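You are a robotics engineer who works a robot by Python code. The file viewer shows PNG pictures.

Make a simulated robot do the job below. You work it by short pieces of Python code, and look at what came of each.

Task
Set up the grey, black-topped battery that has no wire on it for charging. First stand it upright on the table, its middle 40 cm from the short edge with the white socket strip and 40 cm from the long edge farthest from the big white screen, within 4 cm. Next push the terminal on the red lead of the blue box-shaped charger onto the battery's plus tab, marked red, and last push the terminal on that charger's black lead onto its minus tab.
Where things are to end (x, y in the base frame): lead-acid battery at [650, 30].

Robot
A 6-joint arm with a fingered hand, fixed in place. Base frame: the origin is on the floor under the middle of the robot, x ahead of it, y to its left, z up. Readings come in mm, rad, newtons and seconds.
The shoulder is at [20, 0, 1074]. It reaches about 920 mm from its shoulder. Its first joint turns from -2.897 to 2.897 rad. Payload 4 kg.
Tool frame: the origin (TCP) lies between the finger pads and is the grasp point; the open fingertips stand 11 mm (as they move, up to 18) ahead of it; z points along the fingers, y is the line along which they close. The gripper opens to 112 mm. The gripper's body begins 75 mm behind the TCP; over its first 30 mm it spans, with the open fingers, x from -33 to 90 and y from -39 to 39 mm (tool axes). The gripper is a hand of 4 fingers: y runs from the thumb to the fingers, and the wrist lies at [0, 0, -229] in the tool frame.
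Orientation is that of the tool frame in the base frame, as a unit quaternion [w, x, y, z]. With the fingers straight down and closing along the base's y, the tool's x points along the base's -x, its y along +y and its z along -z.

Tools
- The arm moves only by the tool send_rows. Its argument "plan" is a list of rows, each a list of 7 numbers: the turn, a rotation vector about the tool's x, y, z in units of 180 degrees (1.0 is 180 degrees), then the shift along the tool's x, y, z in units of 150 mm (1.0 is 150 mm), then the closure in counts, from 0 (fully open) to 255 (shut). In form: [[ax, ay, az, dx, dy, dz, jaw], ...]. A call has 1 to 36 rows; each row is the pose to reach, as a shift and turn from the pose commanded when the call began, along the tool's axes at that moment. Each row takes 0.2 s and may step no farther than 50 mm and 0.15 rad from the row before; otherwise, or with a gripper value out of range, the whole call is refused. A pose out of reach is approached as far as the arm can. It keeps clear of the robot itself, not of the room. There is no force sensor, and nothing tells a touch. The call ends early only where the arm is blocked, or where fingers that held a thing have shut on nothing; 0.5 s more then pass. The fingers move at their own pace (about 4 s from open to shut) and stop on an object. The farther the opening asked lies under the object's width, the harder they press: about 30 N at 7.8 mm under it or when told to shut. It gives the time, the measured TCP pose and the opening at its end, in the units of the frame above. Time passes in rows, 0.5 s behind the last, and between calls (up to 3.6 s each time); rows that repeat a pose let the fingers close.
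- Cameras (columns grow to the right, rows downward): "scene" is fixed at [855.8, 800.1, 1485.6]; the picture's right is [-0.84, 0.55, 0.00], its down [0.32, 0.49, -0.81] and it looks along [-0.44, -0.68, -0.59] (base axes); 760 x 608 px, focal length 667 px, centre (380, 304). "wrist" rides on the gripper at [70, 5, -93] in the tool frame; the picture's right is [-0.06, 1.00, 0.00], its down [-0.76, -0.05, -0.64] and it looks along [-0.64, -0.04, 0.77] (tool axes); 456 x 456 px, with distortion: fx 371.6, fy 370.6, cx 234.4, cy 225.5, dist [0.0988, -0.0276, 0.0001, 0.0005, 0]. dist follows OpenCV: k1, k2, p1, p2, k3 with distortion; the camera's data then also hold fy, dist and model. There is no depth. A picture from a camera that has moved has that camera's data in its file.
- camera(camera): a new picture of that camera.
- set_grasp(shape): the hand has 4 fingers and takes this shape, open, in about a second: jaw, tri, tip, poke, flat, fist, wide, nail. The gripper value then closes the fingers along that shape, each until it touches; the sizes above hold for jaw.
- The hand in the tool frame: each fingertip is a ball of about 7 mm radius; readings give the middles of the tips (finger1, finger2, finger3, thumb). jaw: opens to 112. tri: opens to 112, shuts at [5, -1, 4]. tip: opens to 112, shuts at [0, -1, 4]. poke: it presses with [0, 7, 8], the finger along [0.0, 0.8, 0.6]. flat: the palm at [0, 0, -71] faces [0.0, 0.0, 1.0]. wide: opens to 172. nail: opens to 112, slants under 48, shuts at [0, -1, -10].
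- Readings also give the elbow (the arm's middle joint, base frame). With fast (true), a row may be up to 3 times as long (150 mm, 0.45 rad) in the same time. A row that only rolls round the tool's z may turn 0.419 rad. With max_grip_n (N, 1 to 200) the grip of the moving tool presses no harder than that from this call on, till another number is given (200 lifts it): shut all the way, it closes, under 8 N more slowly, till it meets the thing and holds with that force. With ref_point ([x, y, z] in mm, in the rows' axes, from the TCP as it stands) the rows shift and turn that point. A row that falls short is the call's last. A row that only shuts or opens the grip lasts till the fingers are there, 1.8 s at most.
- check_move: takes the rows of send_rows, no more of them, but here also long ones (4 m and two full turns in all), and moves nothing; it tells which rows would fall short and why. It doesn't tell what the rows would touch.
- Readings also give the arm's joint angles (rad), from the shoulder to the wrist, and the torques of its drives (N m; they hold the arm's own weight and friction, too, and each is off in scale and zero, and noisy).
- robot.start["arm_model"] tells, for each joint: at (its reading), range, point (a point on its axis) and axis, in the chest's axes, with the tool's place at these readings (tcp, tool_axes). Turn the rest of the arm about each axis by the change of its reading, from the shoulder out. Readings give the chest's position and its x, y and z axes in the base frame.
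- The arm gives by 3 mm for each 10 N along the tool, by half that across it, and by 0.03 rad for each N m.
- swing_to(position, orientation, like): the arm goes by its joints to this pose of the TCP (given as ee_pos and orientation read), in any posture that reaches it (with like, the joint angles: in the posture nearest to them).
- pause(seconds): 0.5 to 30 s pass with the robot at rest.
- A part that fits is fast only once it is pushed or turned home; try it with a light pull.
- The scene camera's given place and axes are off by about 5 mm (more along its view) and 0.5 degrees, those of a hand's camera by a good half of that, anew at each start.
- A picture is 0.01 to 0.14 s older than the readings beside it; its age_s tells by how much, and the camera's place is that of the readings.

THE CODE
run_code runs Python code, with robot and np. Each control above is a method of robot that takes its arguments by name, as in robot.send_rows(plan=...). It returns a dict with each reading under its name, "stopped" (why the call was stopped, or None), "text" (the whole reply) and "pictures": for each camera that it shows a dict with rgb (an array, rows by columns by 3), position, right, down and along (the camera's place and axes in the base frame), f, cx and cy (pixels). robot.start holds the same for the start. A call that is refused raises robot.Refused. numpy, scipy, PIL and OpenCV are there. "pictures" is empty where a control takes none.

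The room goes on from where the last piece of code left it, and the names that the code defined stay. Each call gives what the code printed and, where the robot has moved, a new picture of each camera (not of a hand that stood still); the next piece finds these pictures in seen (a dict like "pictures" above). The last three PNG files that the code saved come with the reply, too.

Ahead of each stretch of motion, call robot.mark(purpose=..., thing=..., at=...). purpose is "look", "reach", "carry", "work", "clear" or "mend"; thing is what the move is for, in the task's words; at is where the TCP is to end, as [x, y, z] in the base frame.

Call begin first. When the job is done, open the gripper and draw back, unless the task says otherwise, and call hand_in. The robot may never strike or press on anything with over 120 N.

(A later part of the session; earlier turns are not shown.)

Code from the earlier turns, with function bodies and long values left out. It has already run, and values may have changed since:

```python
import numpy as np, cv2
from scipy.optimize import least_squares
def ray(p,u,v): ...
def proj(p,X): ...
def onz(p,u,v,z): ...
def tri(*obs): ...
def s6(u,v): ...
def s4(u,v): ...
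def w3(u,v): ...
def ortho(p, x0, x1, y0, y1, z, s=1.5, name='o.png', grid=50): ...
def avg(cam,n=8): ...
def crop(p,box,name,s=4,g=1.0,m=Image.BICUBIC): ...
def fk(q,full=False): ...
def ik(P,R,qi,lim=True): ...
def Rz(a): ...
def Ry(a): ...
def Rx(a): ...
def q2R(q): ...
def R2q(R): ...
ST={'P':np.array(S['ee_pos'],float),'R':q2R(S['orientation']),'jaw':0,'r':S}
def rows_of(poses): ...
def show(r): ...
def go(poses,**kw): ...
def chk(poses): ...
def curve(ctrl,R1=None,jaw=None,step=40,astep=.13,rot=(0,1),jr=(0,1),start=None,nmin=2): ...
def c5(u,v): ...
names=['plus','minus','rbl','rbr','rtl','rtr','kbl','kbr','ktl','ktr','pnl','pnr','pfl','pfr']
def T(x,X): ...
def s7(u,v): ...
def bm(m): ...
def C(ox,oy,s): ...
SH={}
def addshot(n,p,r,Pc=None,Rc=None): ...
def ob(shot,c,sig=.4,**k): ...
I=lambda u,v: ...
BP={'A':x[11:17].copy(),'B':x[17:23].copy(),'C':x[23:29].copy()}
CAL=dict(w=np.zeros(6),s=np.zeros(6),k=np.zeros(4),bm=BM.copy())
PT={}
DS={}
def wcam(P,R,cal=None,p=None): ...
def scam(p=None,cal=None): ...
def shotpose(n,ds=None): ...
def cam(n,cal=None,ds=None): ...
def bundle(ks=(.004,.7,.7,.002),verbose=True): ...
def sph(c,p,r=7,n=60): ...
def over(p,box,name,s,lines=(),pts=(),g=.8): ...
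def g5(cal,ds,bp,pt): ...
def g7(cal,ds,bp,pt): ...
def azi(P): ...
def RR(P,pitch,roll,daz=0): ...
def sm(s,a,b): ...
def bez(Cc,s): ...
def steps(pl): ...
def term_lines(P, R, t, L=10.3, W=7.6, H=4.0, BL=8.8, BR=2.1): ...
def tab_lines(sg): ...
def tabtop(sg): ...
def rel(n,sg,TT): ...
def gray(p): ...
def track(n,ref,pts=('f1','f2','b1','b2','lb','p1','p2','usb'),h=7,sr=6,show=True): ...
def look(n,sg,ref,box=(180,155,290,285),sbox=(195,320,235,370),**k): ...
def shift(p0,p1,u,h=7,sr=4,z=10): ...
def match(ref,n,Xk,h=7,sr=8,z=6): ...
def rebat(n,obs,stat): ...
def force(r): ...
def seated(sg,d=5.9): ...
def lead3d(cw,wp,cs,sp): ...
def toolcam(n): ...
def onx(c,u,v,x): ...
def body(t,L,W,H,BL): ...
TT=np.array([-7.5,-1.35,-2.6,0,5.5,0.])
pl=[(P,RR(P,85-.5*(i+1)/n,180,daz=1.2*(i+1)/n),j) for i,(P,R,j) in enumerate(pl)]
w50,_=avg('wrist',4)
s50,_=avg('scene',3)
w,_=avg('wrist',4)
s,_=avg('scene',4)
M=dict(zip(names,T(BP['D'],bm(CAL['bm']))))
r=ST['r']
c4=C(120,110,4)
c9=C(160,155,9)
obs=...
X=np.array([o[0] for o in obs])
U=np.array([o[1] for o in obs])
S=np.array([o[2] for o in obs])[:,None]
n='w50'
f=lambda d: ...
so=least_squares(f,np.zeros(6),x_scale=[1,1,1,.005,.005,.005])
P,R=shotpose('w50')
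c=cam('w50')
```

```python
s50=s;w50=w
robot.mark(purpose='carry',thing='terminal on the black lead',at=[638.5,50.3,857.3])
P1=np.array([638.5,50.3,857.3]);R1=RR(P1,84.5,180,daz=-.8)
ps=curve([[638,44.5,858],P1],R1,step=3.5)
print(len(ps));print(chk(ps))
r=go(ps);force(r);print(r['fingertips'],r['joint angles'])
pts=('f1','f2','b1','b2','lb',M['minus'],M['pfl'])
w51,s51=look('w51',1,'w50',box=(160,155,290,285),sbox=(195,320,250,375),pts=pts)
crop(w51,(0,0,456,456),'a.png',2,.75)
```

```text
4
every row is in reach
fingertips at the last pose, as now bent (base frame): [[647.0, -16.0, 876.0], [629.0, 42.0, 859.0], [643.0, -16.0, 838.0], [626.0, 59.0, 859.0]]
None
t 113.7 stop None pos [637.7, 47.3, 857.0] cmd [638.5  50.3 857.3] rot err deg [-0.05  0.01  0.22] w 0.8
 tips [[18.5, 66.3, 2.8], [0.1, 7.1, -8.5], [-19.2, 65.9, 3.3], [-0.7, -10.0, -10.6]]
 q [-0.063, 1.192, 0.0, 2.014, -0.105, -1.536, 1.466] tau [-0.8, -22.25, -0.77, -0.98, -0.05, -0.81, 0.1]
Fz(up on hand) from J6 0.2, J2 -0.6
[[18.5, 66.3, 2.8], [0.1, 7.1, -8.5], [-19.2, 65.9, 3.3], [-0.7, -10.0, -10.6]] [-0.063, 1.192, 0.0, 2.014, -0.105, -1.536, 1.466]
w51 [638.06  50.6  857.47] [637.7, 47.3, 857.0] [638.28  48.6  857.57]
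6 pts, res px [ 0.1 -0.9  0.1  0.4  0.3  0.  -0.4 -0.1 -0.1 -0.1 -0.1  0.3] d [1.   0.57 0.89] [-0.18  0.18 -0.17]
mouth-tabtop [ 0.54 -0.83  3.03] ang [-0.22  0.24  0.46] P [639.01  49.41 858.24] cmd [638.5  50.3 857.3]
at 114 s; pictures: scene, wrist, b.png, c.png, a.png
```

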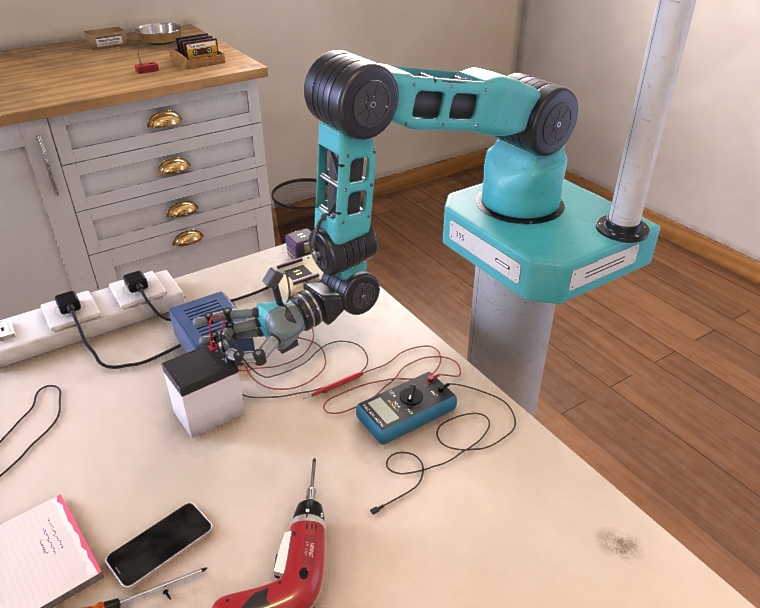

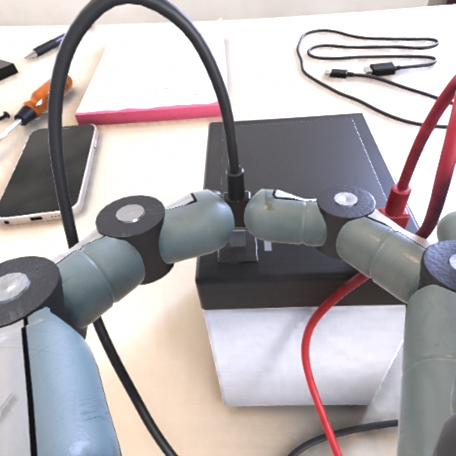

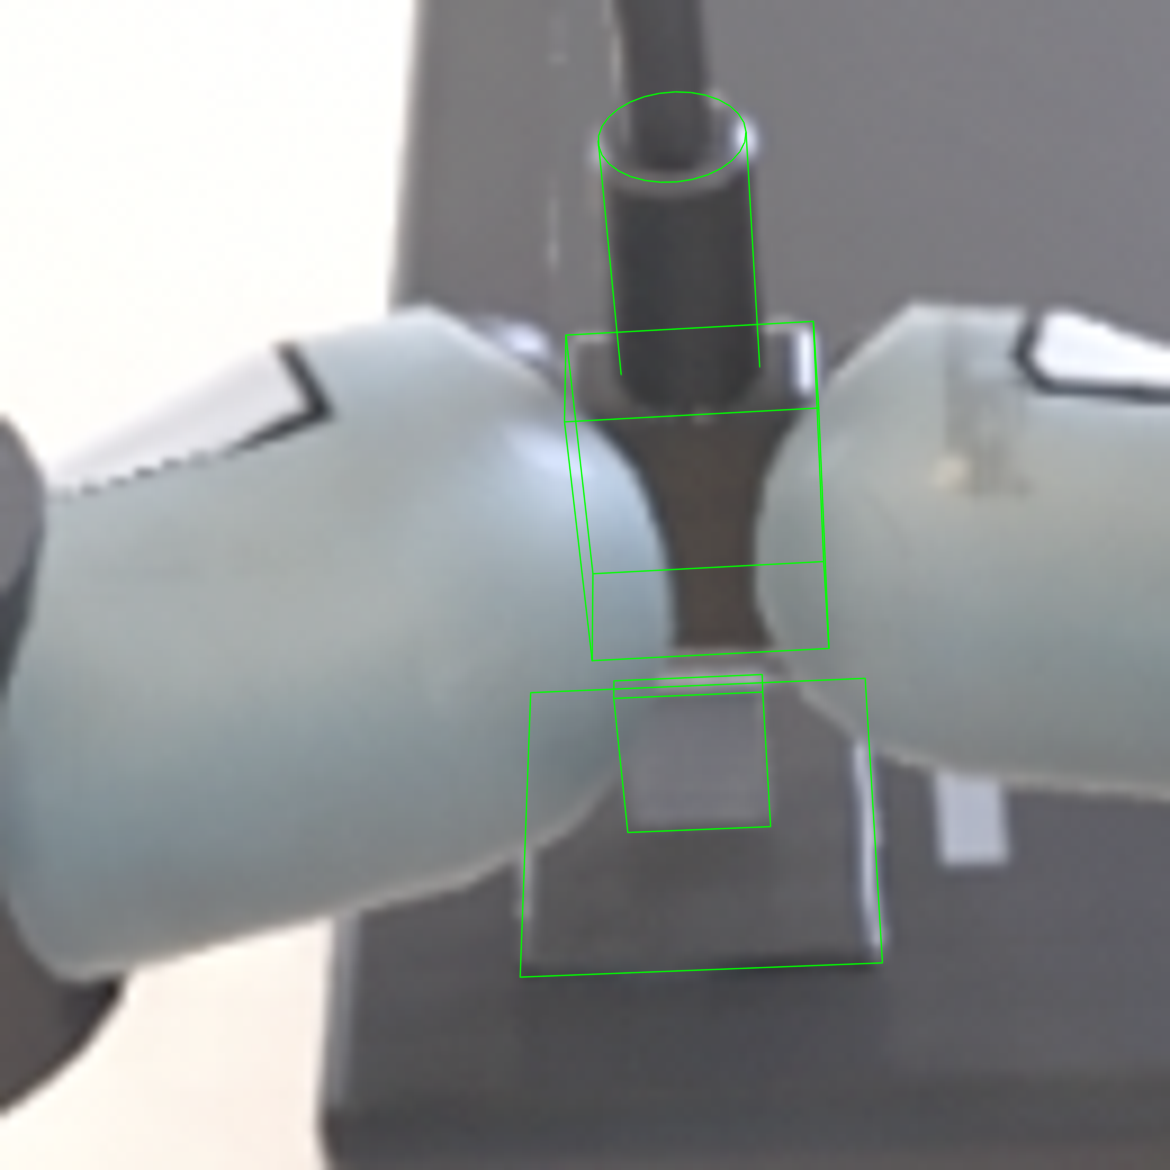

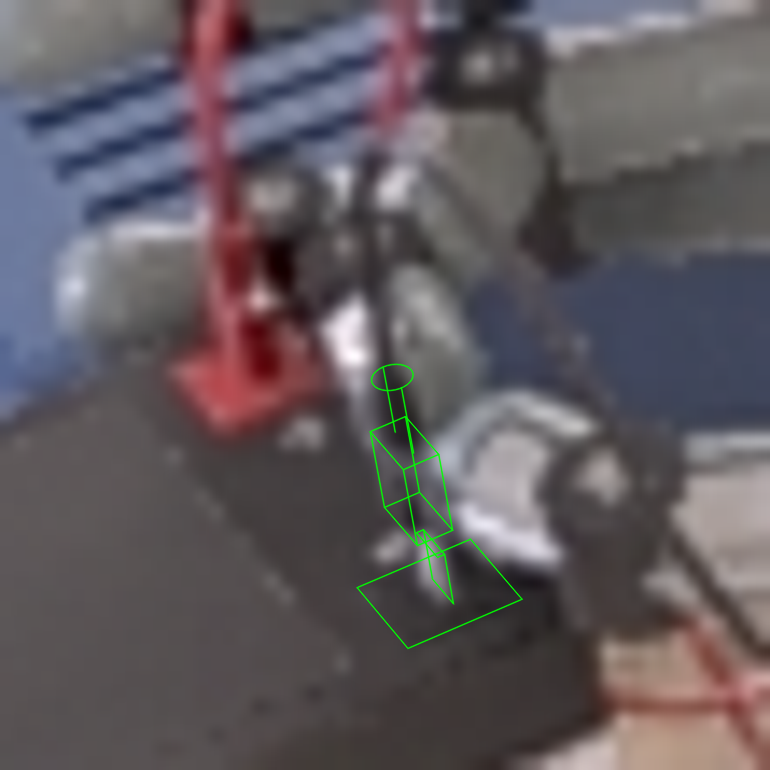

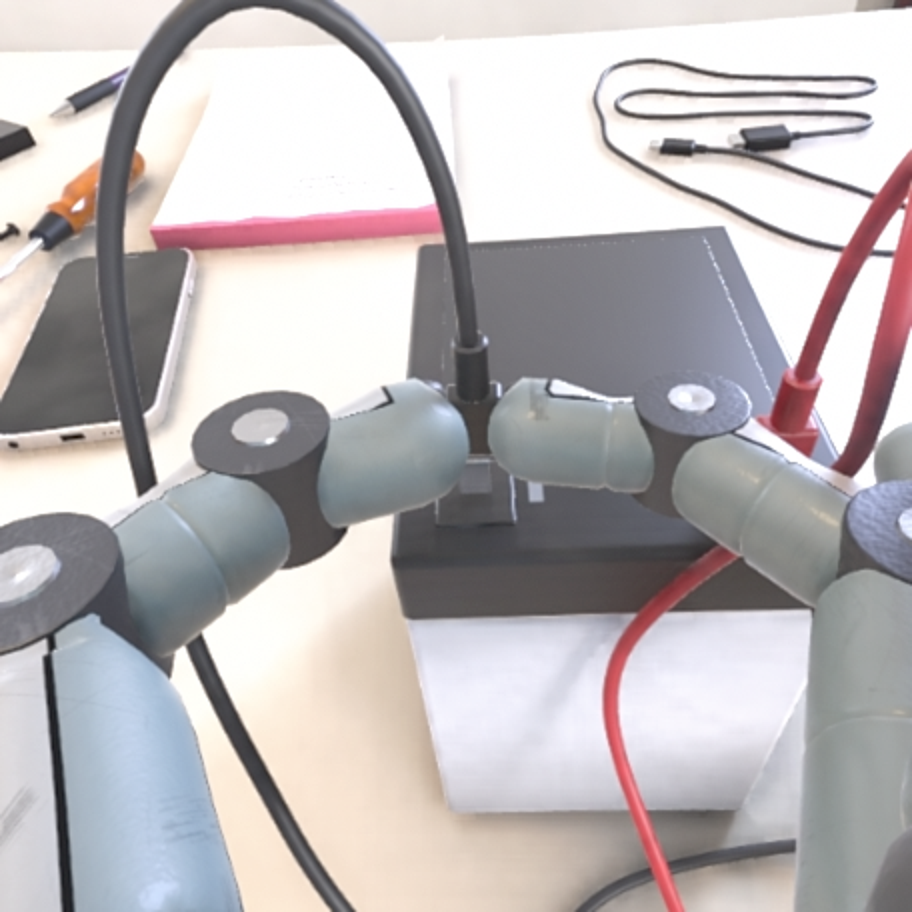

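```python
robot.mark(purpose='work',thing='terminal on the black lead',at=[638.2,51.1,849])
r=go([(np.array([638.2,51.05,855.7]),R1,255)],max_grip_n=25);force(r)
PT['kp']=T(BP['D'],np.array([-6.5,CAL['bm'][1]-6,0]))
pts=('f1','f2','b1','b2','kp',M['pfl'])
w52,s52=look('w52',1,'w51',box=(160,155,290,285),sbox=(195,320,250,375),pts=pts)
```

```text
t 114.3 stop None pos [638.3, 49.4, 855.9] cmd [638.2   51.05 855.7 ] rot err deg [-0.14  0.01  0.14] w 0.0
 tips [[18.5, 66.3, 2.8], [0.1, 7.1, -8.5], [-18.0, 66.6, 2.2], [0.3, -9.8, -9.6]]
 q [-0.065, 1.197, 0.0, 2.011, -0.117, -1.539, 1.454] tau [-0.62, -21.45, -1.1, -1.05, -0.05, -0.71, 0.09]
Fz(up on hand) from J6 0.6, J2 0.7
w52 [638.32  51.94 857.5 ] [638.3, 49.4, 855.9] [638.09  50.77 856.  ]
5 pts, res px [ 0.1 -0.2 -0.1  0.2  0.4  0.  -0.1 -0.  -0.2  0.1] d [0.23 0.19 0.18] [-0.08  0.11 -0.03]
mouth-tabtop [-0.    0.66  1.43] ang [-0.19  0.16  0.53] P [638.46  50.9  856.64] cmd [638.2   51.05 855.7 ]
at 114 s; pictures: scene, wrist, b.png, c.png
```

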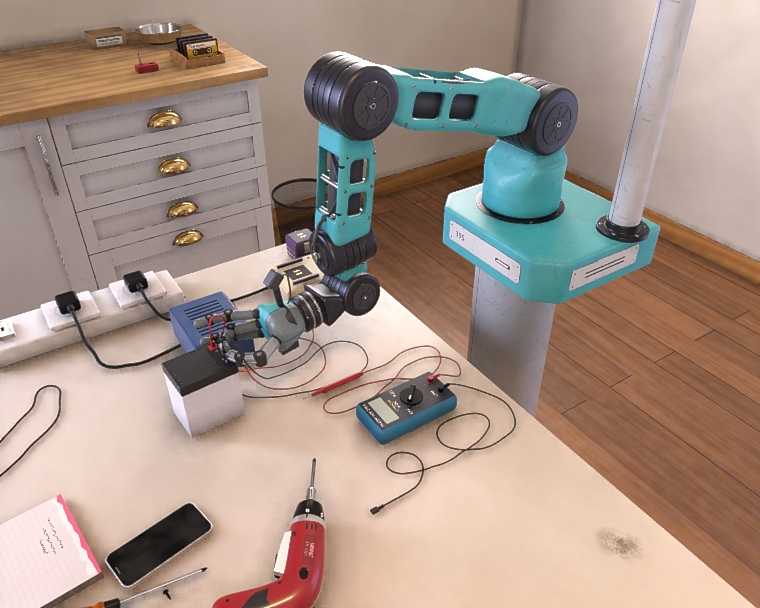

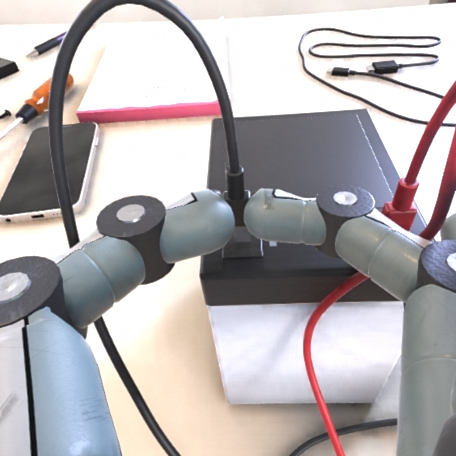

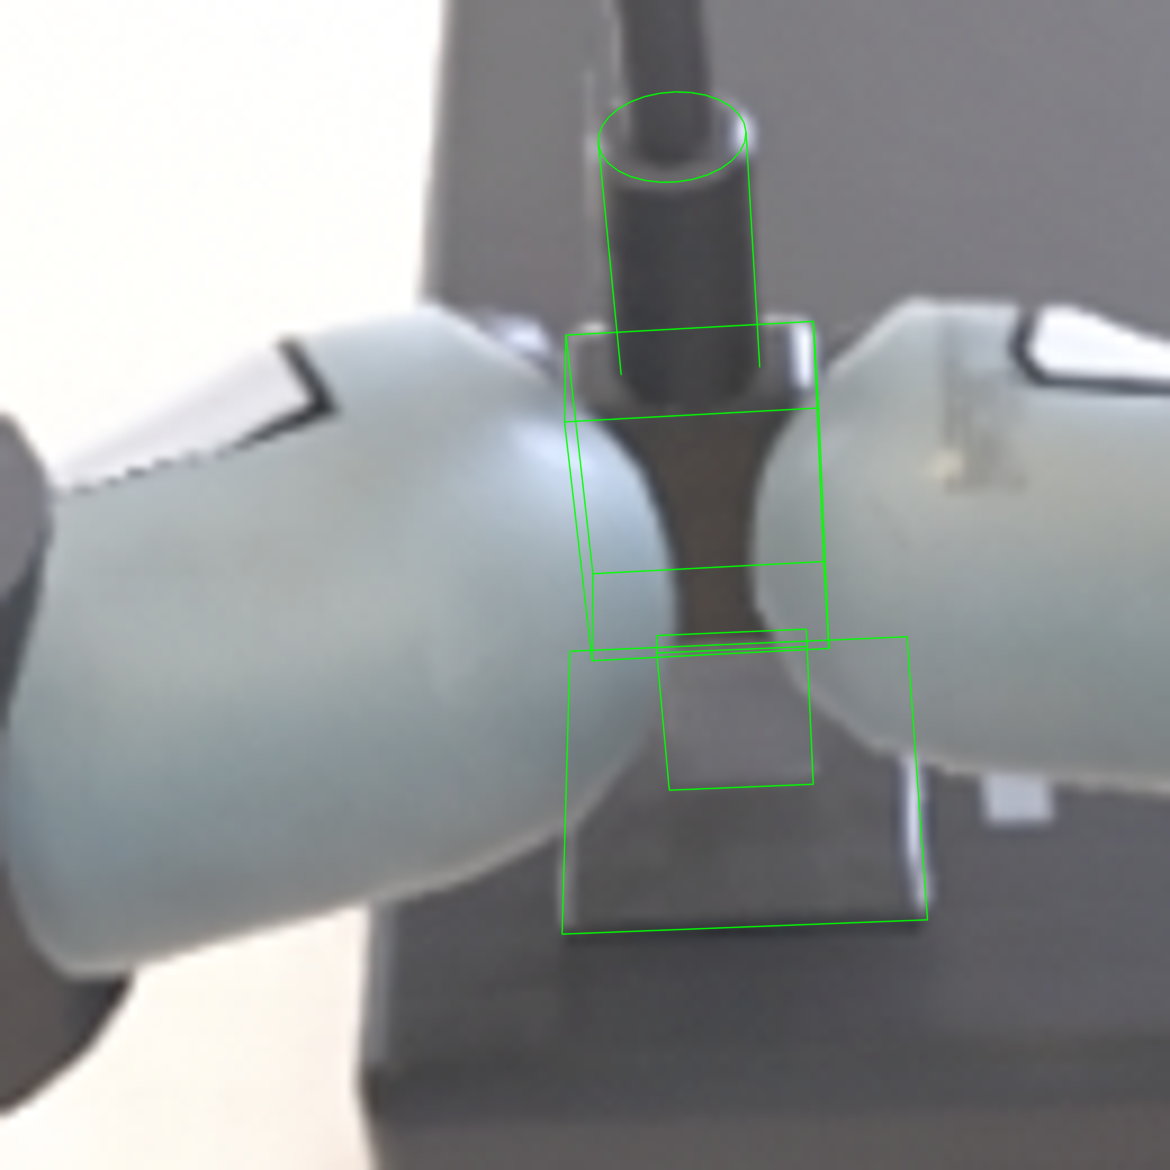

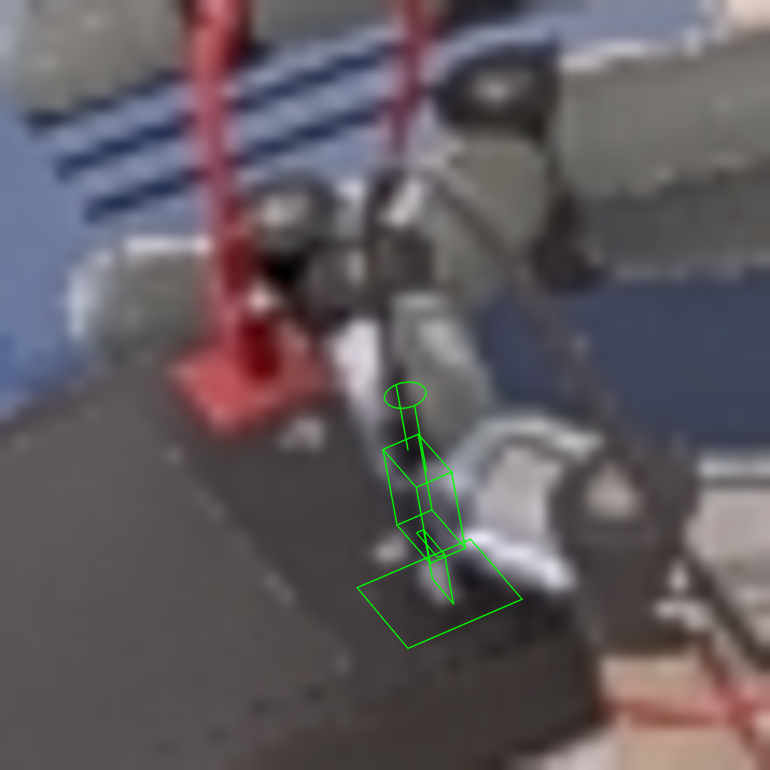

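```python
TT=np.array([-7.5,-1.35,-2.4,0,5.5,0])
r=go([(np.array([638.15,50.45,853.9]),R1,255)]);force(r)
w53,s53=look('w53',1,'w51',box=(160,155,290,285),sbox=(195,320,250,375),pts=pts)
```

```text
t 114.7 stop None pos [638.2, 49.2, 855.4] cmd [638.15  50.45 853.9 ] rot err deg [-0.14  0.01  0.14] w 0.0
 tips [[18.5, 66.3, 2.8], [0.1, 7.1, -8.5], [-18.0, 66.6, 2.2], [0.3, -9.8, -9.6]]
 q [-0.065, 1.199, 0.0, 2.011, -0.11, -1.541, 1.457] tau [-0.86, -19.19, -1.19, -0.85, -0.03, -0.03, 0.12]
Fz(up on hand) from J6 3.6, J2 4.4
w53 [636.84  51.61 856.04] [638.2, 49.2, 855.4] [637.73  50.11 855.14]
5 pts, res px [ 0.  -0.4 -0.   0.1  0.5  0.  -0.1 -0.1 -0.1  0.2] d [0.9  0.37 0.65] [-0.12  0.12 -0.05]
mouth-tabtop [0.22 0.45 0.94] ang [-0.23  0.14  0.54] P [638.49  50.68 856.18] cmd [638.15  50.45 853.9 ]
at 115 s; pictures: scene, wrist, b.png, c.png
```

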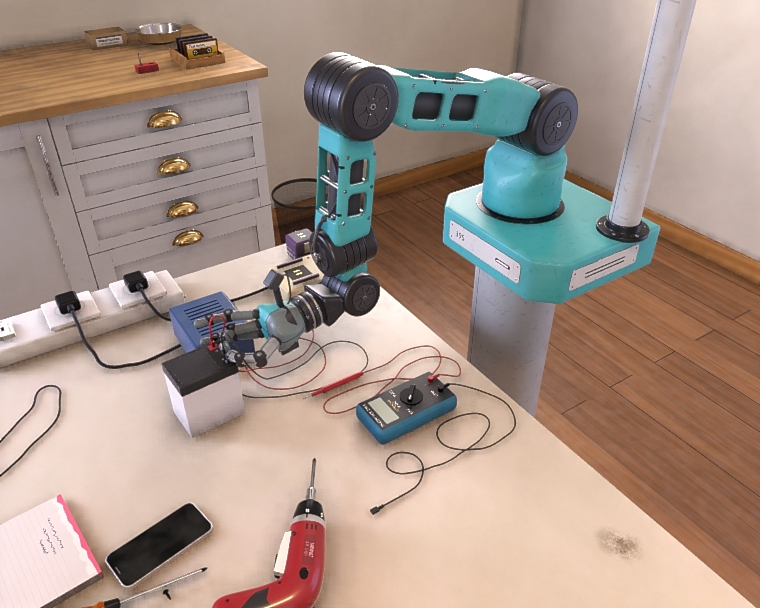

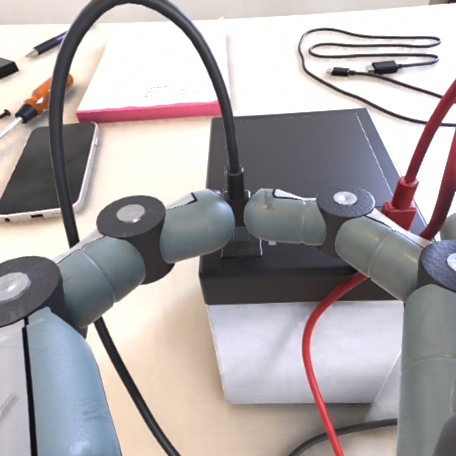

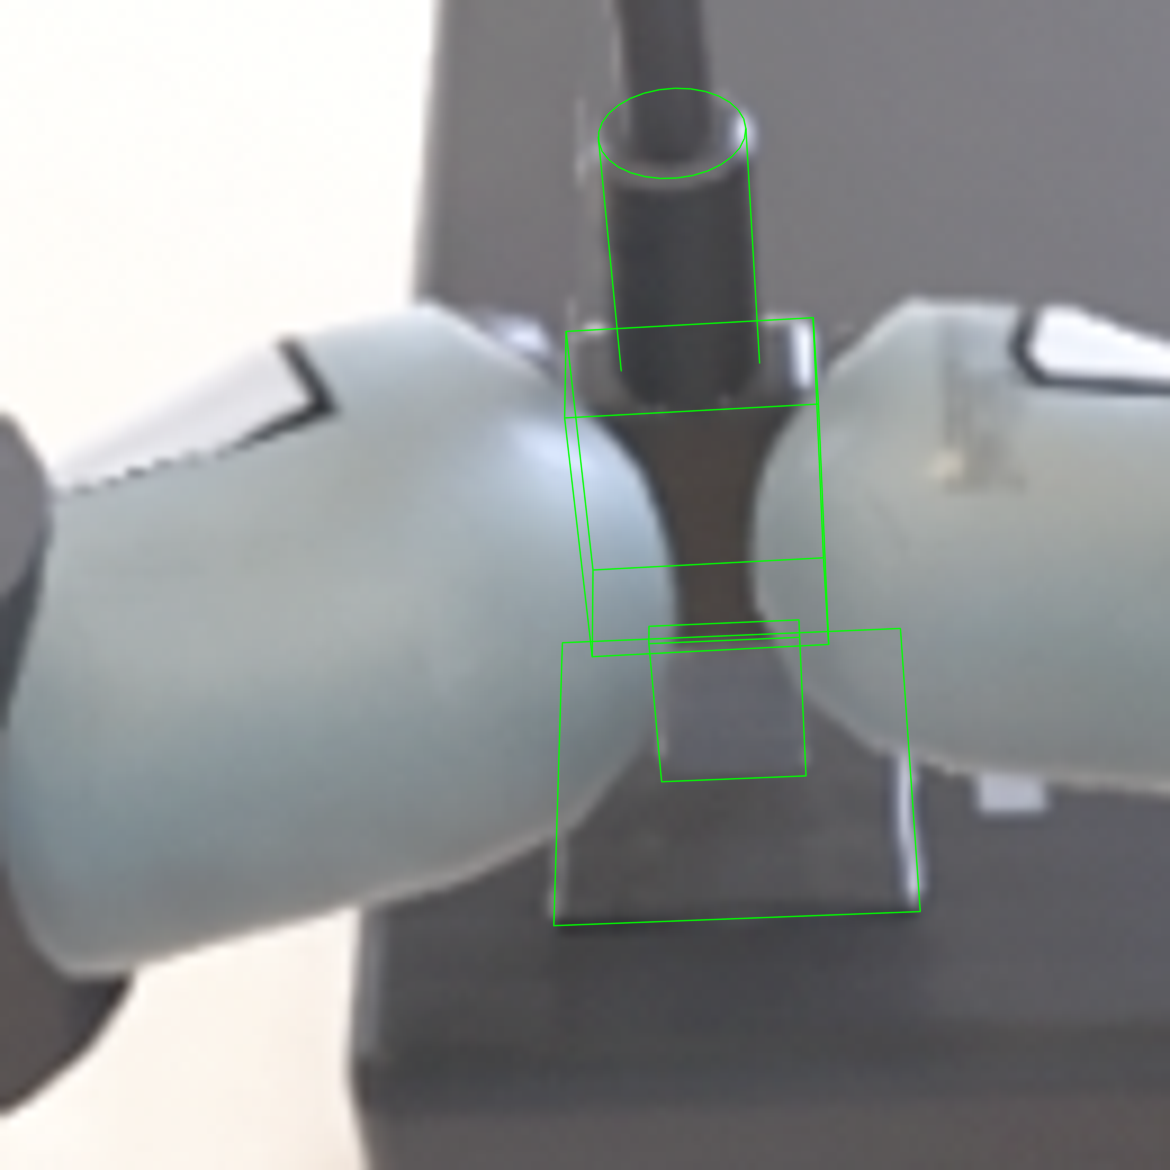

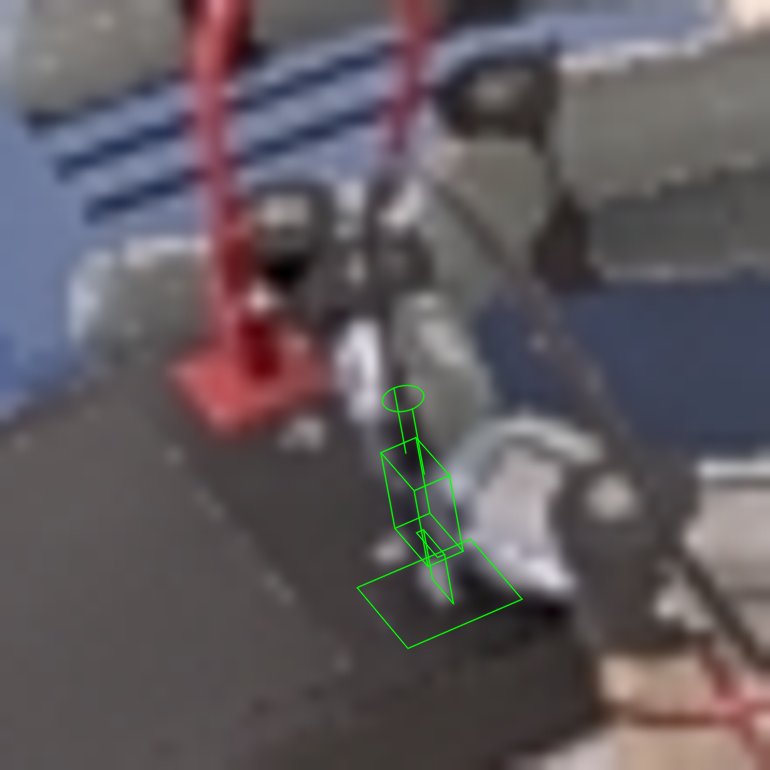

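```python
r=go([(np.array([636.95,50.2,855.1]),R1,255)]);force(r)
w54,s54=look('w54',1,'w51',box=(160,155,290,285),sbox=(195,320,250,375),pts=pts)
```

```text
t 115.1 stop None pos [636.1, 49.8, 854.9] cmd [636.95  50.2  855.1 ] rot err deg [-0.14  0.09  0.14] w 0.0
 tips [[18.5, 66.3, 2.8], [0.1, 7.1, -8.5], [-19.3, 66.9, 2.9], [0.3, -9.8, -9.6]]
 q [-0.066, 1.199, 0.0, 2.014, -0.103, -1.545, 1.468] tau [-0.89, -21.22, -0.59, -1.42, -0.01, -0.73, 0.09]
Fz(up on hand) from J6 0.5, J2 1.1
w54 [636.28  50.7  855.38] [636.1, 49.8, 854.9] [636.84  49.99 855.25]
5 pts, res px [-0.2  0.1 -0.4 -0.   0.7  0.1 -0.1 -0.1  8.2 -0. ] d [0.53 0.02 0.53] [-0.09  0.01 -0.08]
mouth-tabtop [-1.32 -0.04  0.47] ang [-0.2   0.07  0.52] P [636.94  50.19 855.71] cmd [636.95  50.2  855.1 ]
at 115 s; pictures: scene, wrist, b.png, c.png
```

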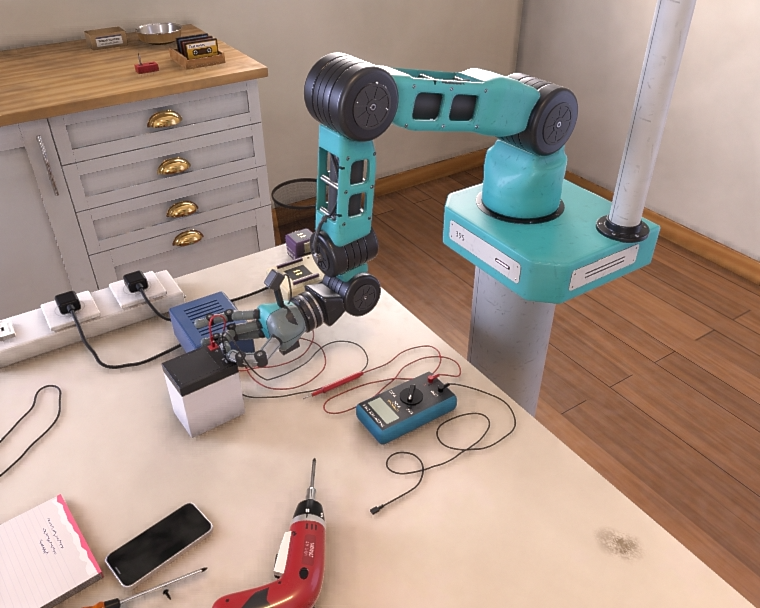

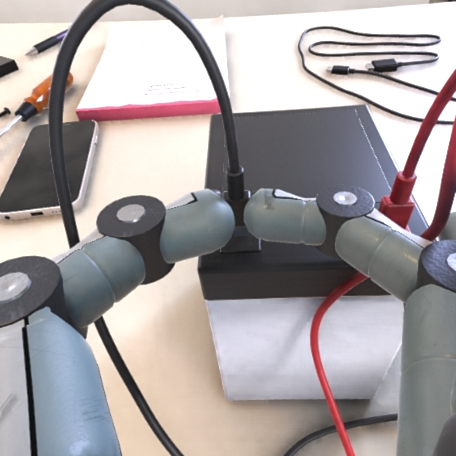

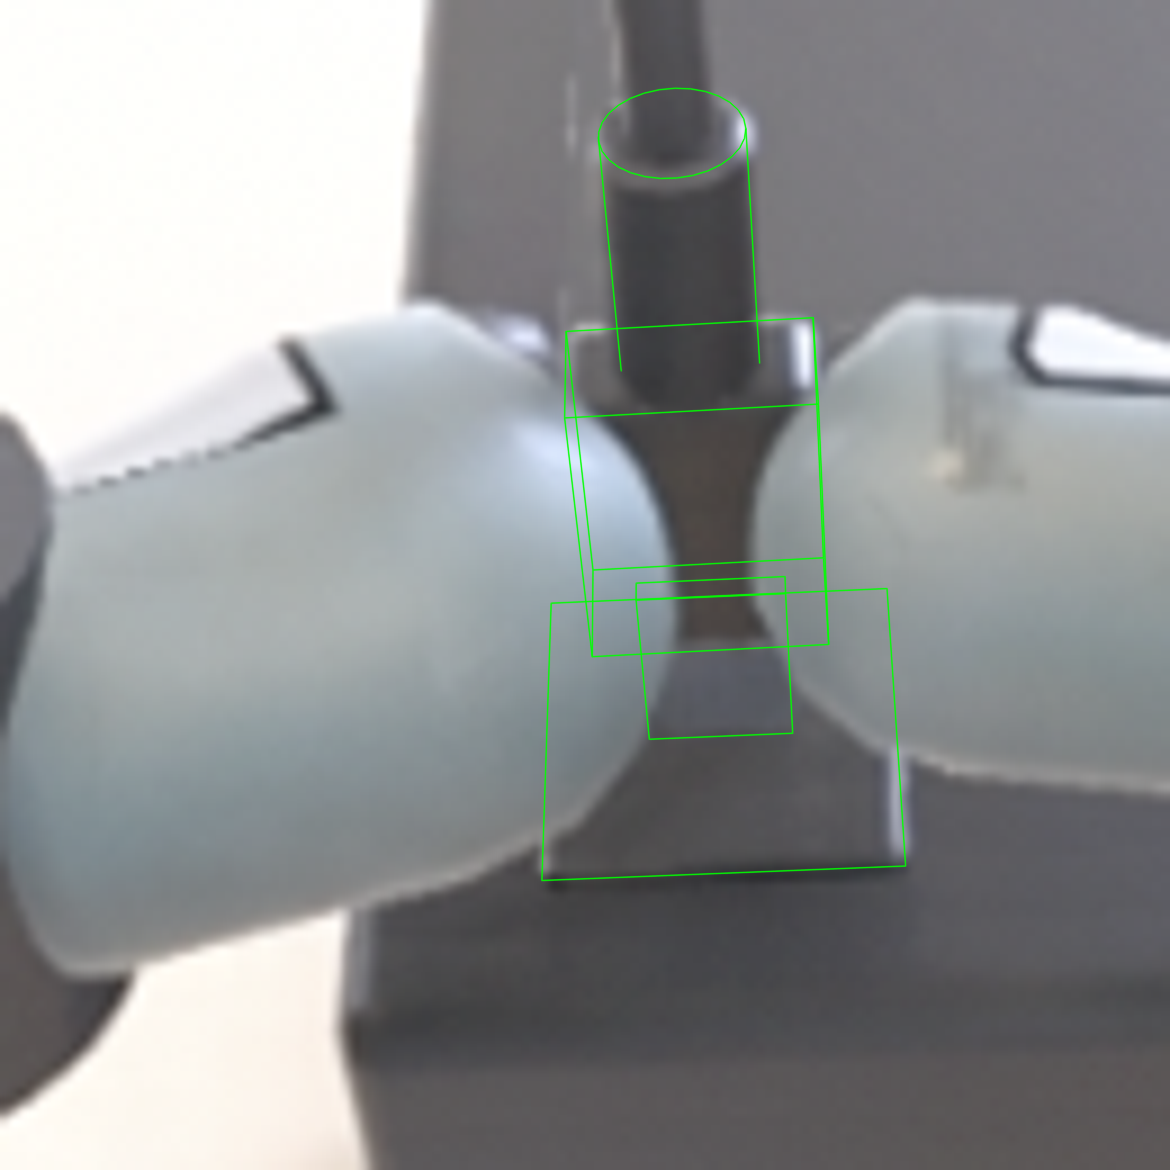

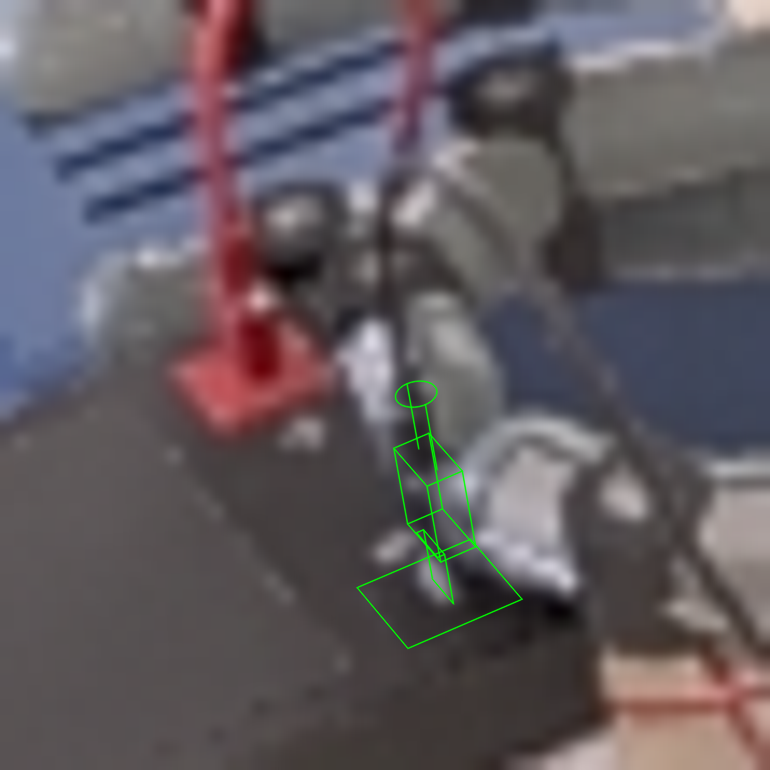

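```python
TT=np.array([-8.35,-1.35,-1.15,0,5.5,0])
r=go([(np.array([637.05,50.2,853.3]),R1,255)]);force(r)
pts=('f1','f2','b1','b2','kp')
w55,s55=look('w55',1,'w51',box=(160,155,290,285),sbox=(195,320,250,375),pts=pts)
```

```text
t 115.7 stop None pos [636.9, 49.7, 852.9] cmd [637.05  50.2  853.3 ] rot err deg [-0.06  0.01  0.06] w 0.0
 tips [[18.5, 66.3, 2.8], [0.1, 7.1, -8.5], [-19.3, 66.9, 2.9], [0.3, -9.8, -9.6]]
 q [-0.066, 1.204, 0.0, 2.011, -0.101, -1.546, 1.468] tau [-0.42, -21.43, -1.4, -1.33, -0.23, -0.78, 0.07]
Fz(up on hand) from J6 0.3, J2 0.8
w55 [636.13  50.2  852.93] [636.9, 49.7, 852.9] [636.75  49.79 853.1 ]
3 pts, res px [-0.1 -0.1 -0.2  0.1  0.4  0. ] d [0.14 0.17 0.65] [ 0.   -0.07  0.02]
mouth-tabtop [-0.35 -0.07 -2.58] ang [-0.07 -0.01  0.58] P [636.73  50.07 853.62] cmd [637.05  50.2  853.3 ]
at 116 s; pictures: scene, wrist, b.png, c.png
```

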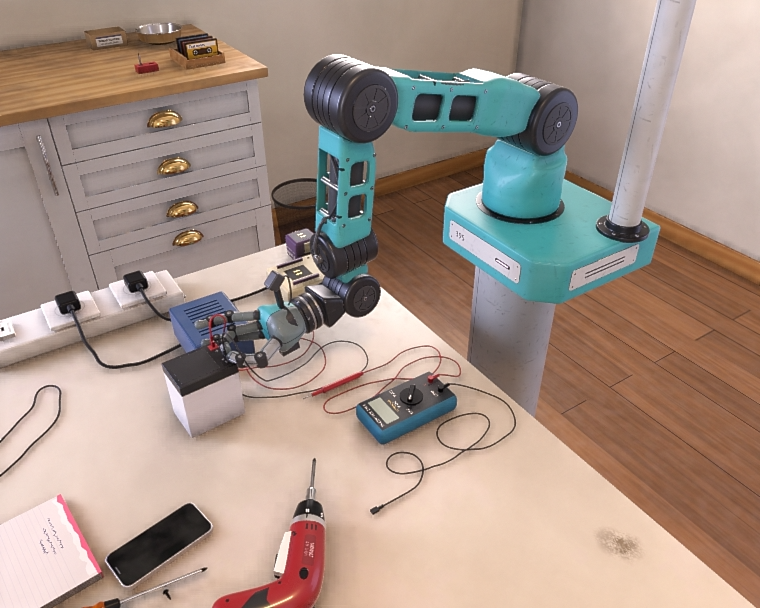

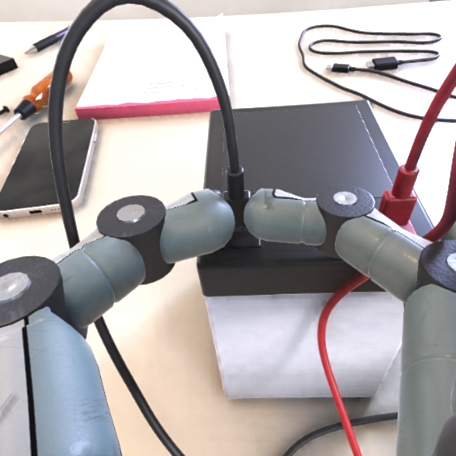

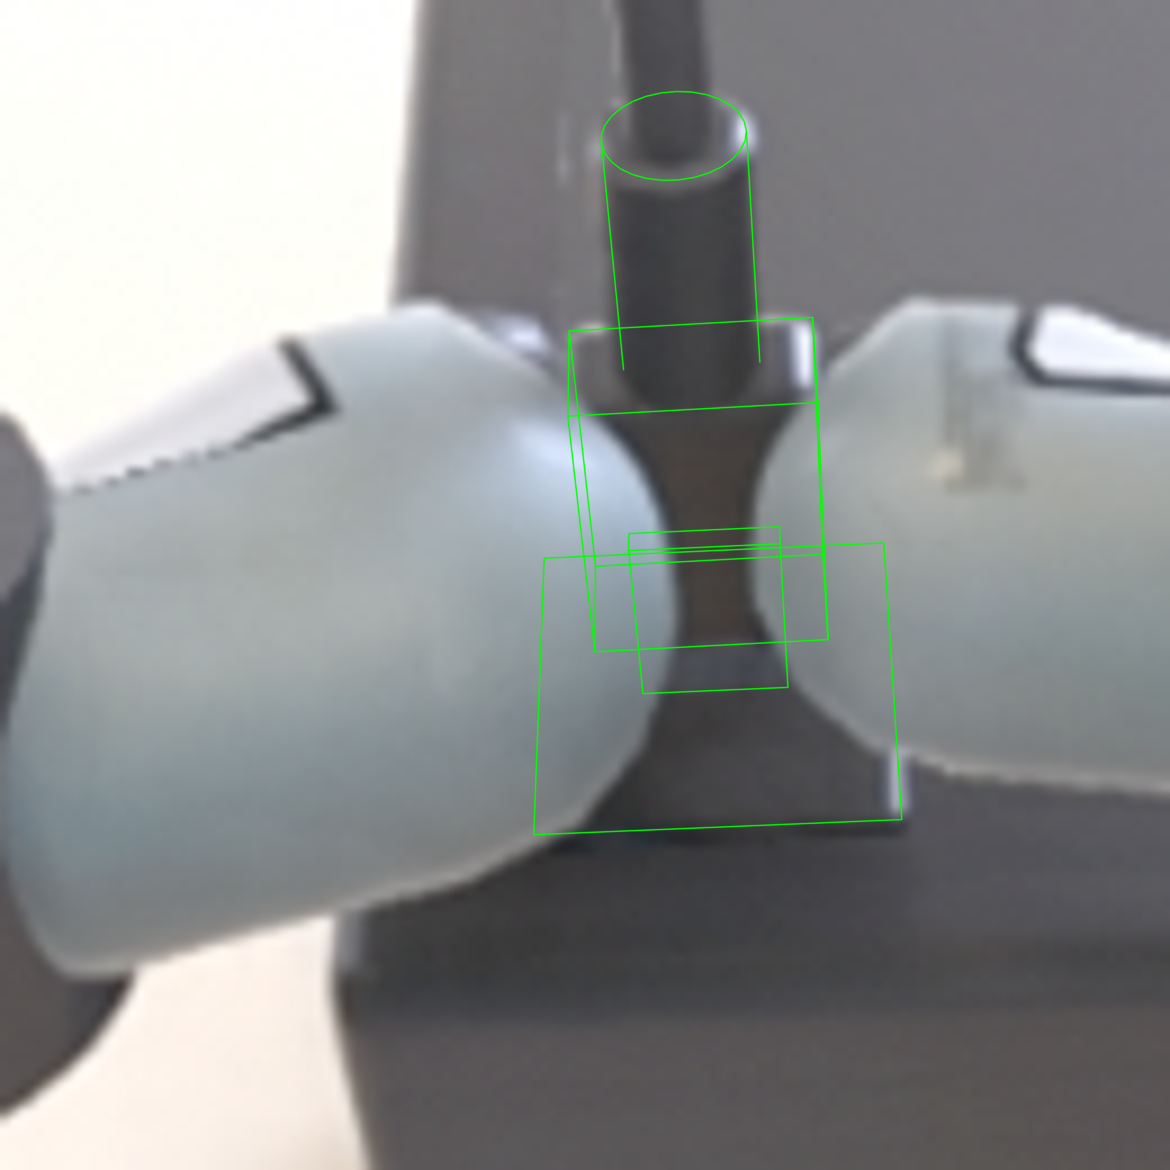

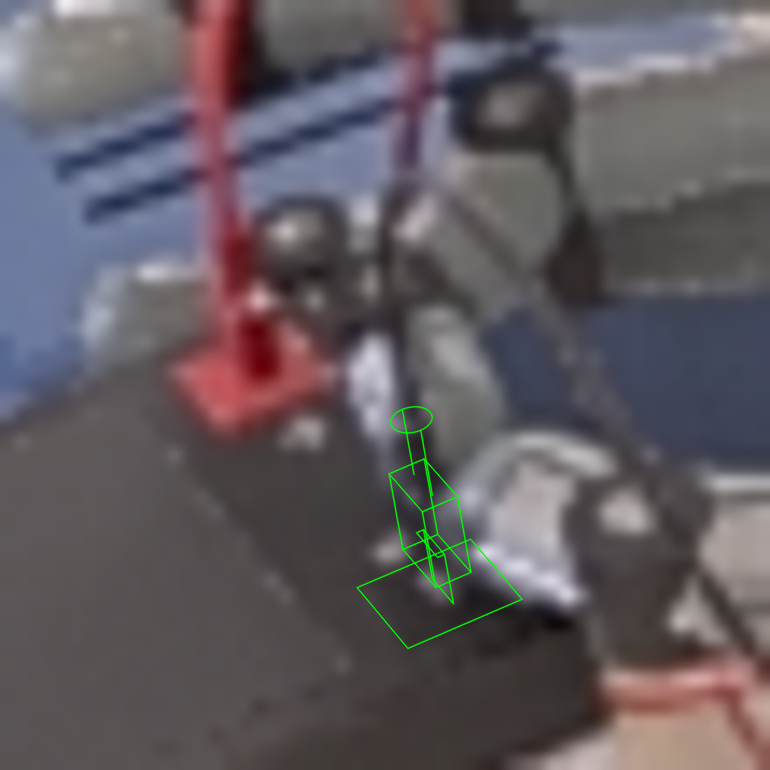

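```python
ps=curve([[637.05,50.2,840]],step=3)
r=go(ps);force(r)
w56,s56=look('w56',1,'w55',box=(160,155,290,285),sbox=(195,320,250,375),pts=('f1','f2','b1','b2','usb','np',M['pfl']))
crop(w56,(0,0,456,456),'a.png',2,.7)
```

```text
t 117.1 stop None pos [637.1, 49.9, 848.6] cmd [637.05  50.2  840.  ] rot err deg [ 0.04 -0.47  0.14] w 0.0
 tips [[18.5, 66.3, 2.8], [0.1, 7.1, -8.5], [-19.5, 66.1, 3.0], [0.3, -9.8, -9.6]]
 q [-0.066, 1.225, 0.0, 1.997, -0.108, -1.564, 1.461] tau [-2.42, -8.73, -1.01, 3.28, -0.2, 3.67, 0.02]
Fz(up on hand) from J6 19.9, J2 21.2
w56 [637.32  51.16 848.6 ] [637.1, 49.9, 848.6] [636.97  49.94 847.62]
5 pts, res px [ 0.2 -1.7 -2.1 -0.   0.2  0.8 -0.2 -0.4  0.3  7.4] d [-0.4  -0.66  3.63] [ 0.09  0.06 -0.03]
mouth-tabtop [-0.32 -0.43 -4.3 ] ang [ 0.09 -0.26  0.52] P [636.73  49.67 851.91] cmd [637.05  50.2  840.  ]
at 117 s; pictures: scene, wrist, b.png, c.png, a.png
```

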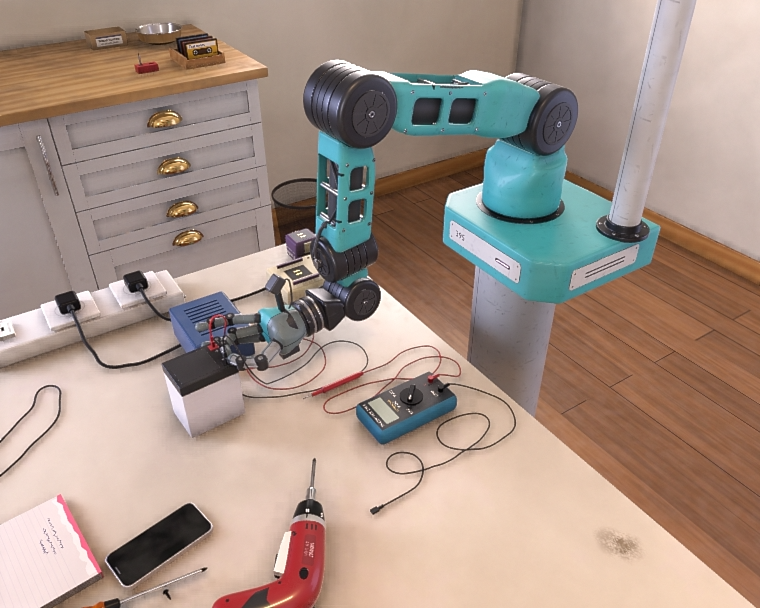

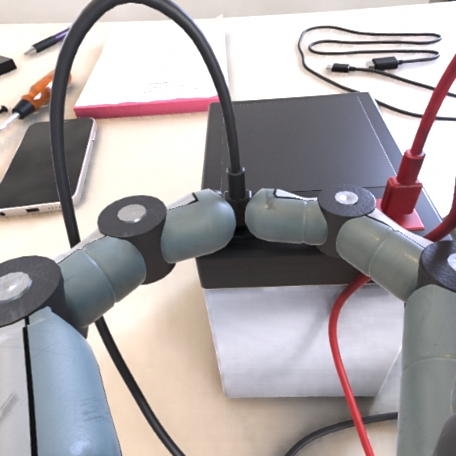

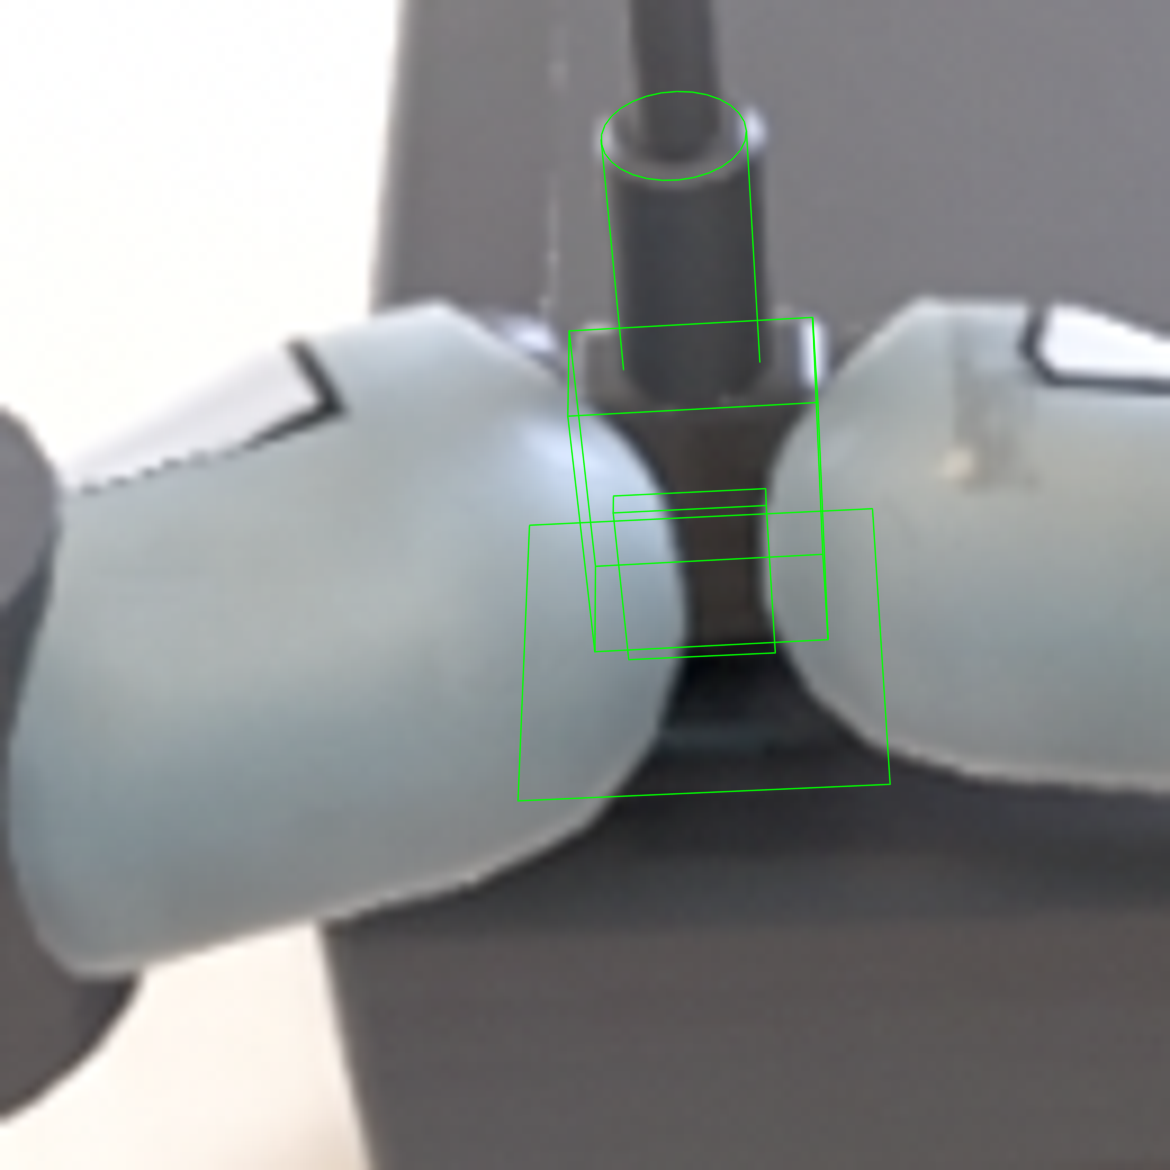

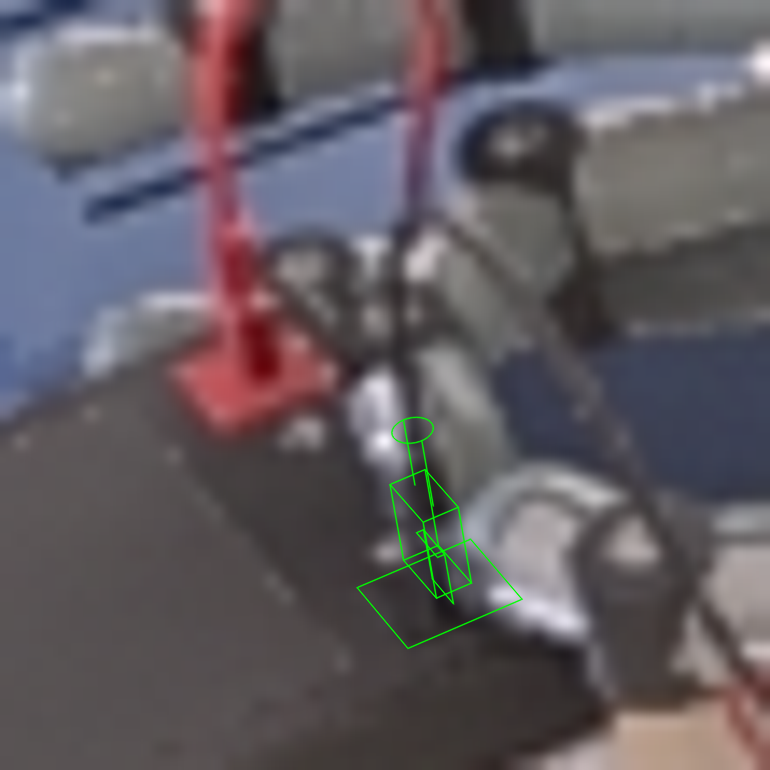

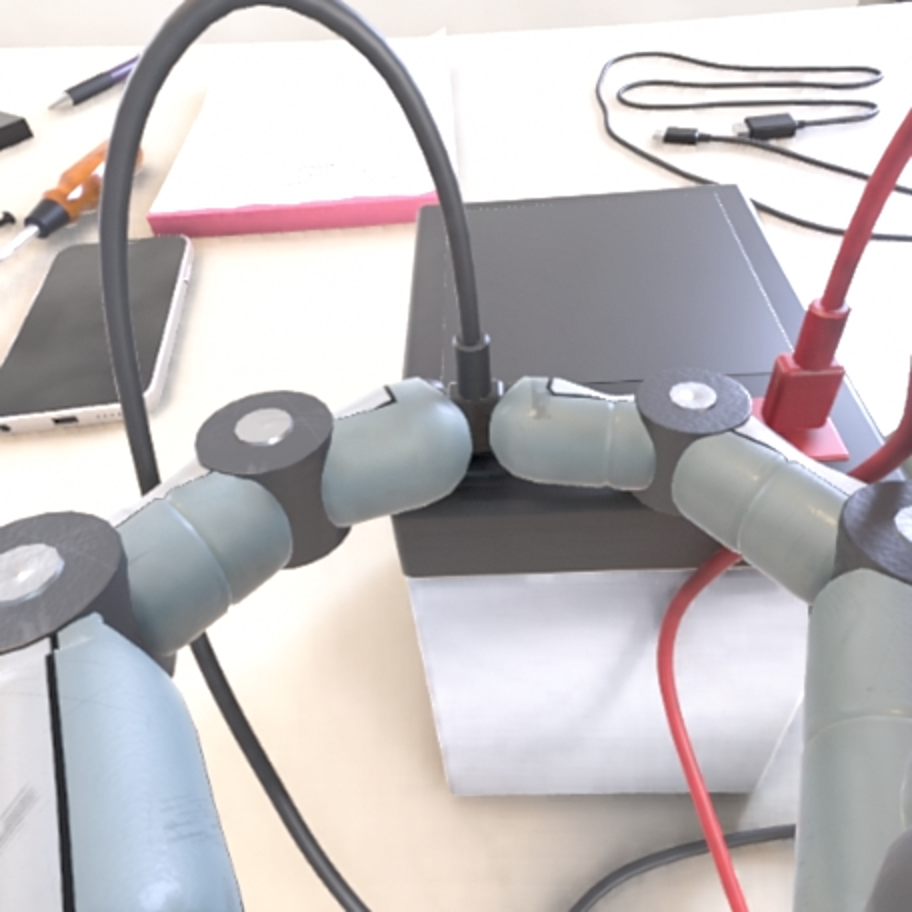

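```python
ps=curve([[637.05,50.2,849.2]],step=4)
r=go(ps);force(r)
w57,s57=look('w57',1,'w55',box=(160,155,290,285),sbox=(195,320,250,375),pts=('b2','usb','usb2'))
crop(w57,(120,80,420,410),'a.png',4,.7)
```

```text
t 118.0 stop None pos [636.8, 50.3, 850.0] cmd [637.05  50.2  849.2 ] rot err deg [0.03 0.02 0.3 ] w 0.0
 tips [[18.5, 66.3, 2.8], [0.1, 7.1, -8.5], [-19.5, 66.1, 3.0], [0.3, -9.8, -9.6]]
 q [-0.066, 1.215, 0.0, 2.004, -0.103, -1.552, 1.466] tau [-1.5, -19.5, -1.18, 0.29, -0.26, 0.0, -0.06]
Fz(up on hand) from J6 3.7, J2 3.9
w57 [636.82  49.69 849.42] [636.8, 50.3, 850.0] [636.71  49.81 849.36]
3 pts, res px [-0.   0.   0.3 -0.1 -0.3  0. ] d [0.02 0.11 0.51] [ 0.01 -0.17 -0.02]
mouth-tabtop [-0.28 -0.08 -6.1 ] ang [-0.05 -0.13  0.62] P [636.79  50.05 850.11] cmd [637.05  50.2  849.2 ]
at 118 s; pictures: scene, wrist, b.png, c.png, a.png
```

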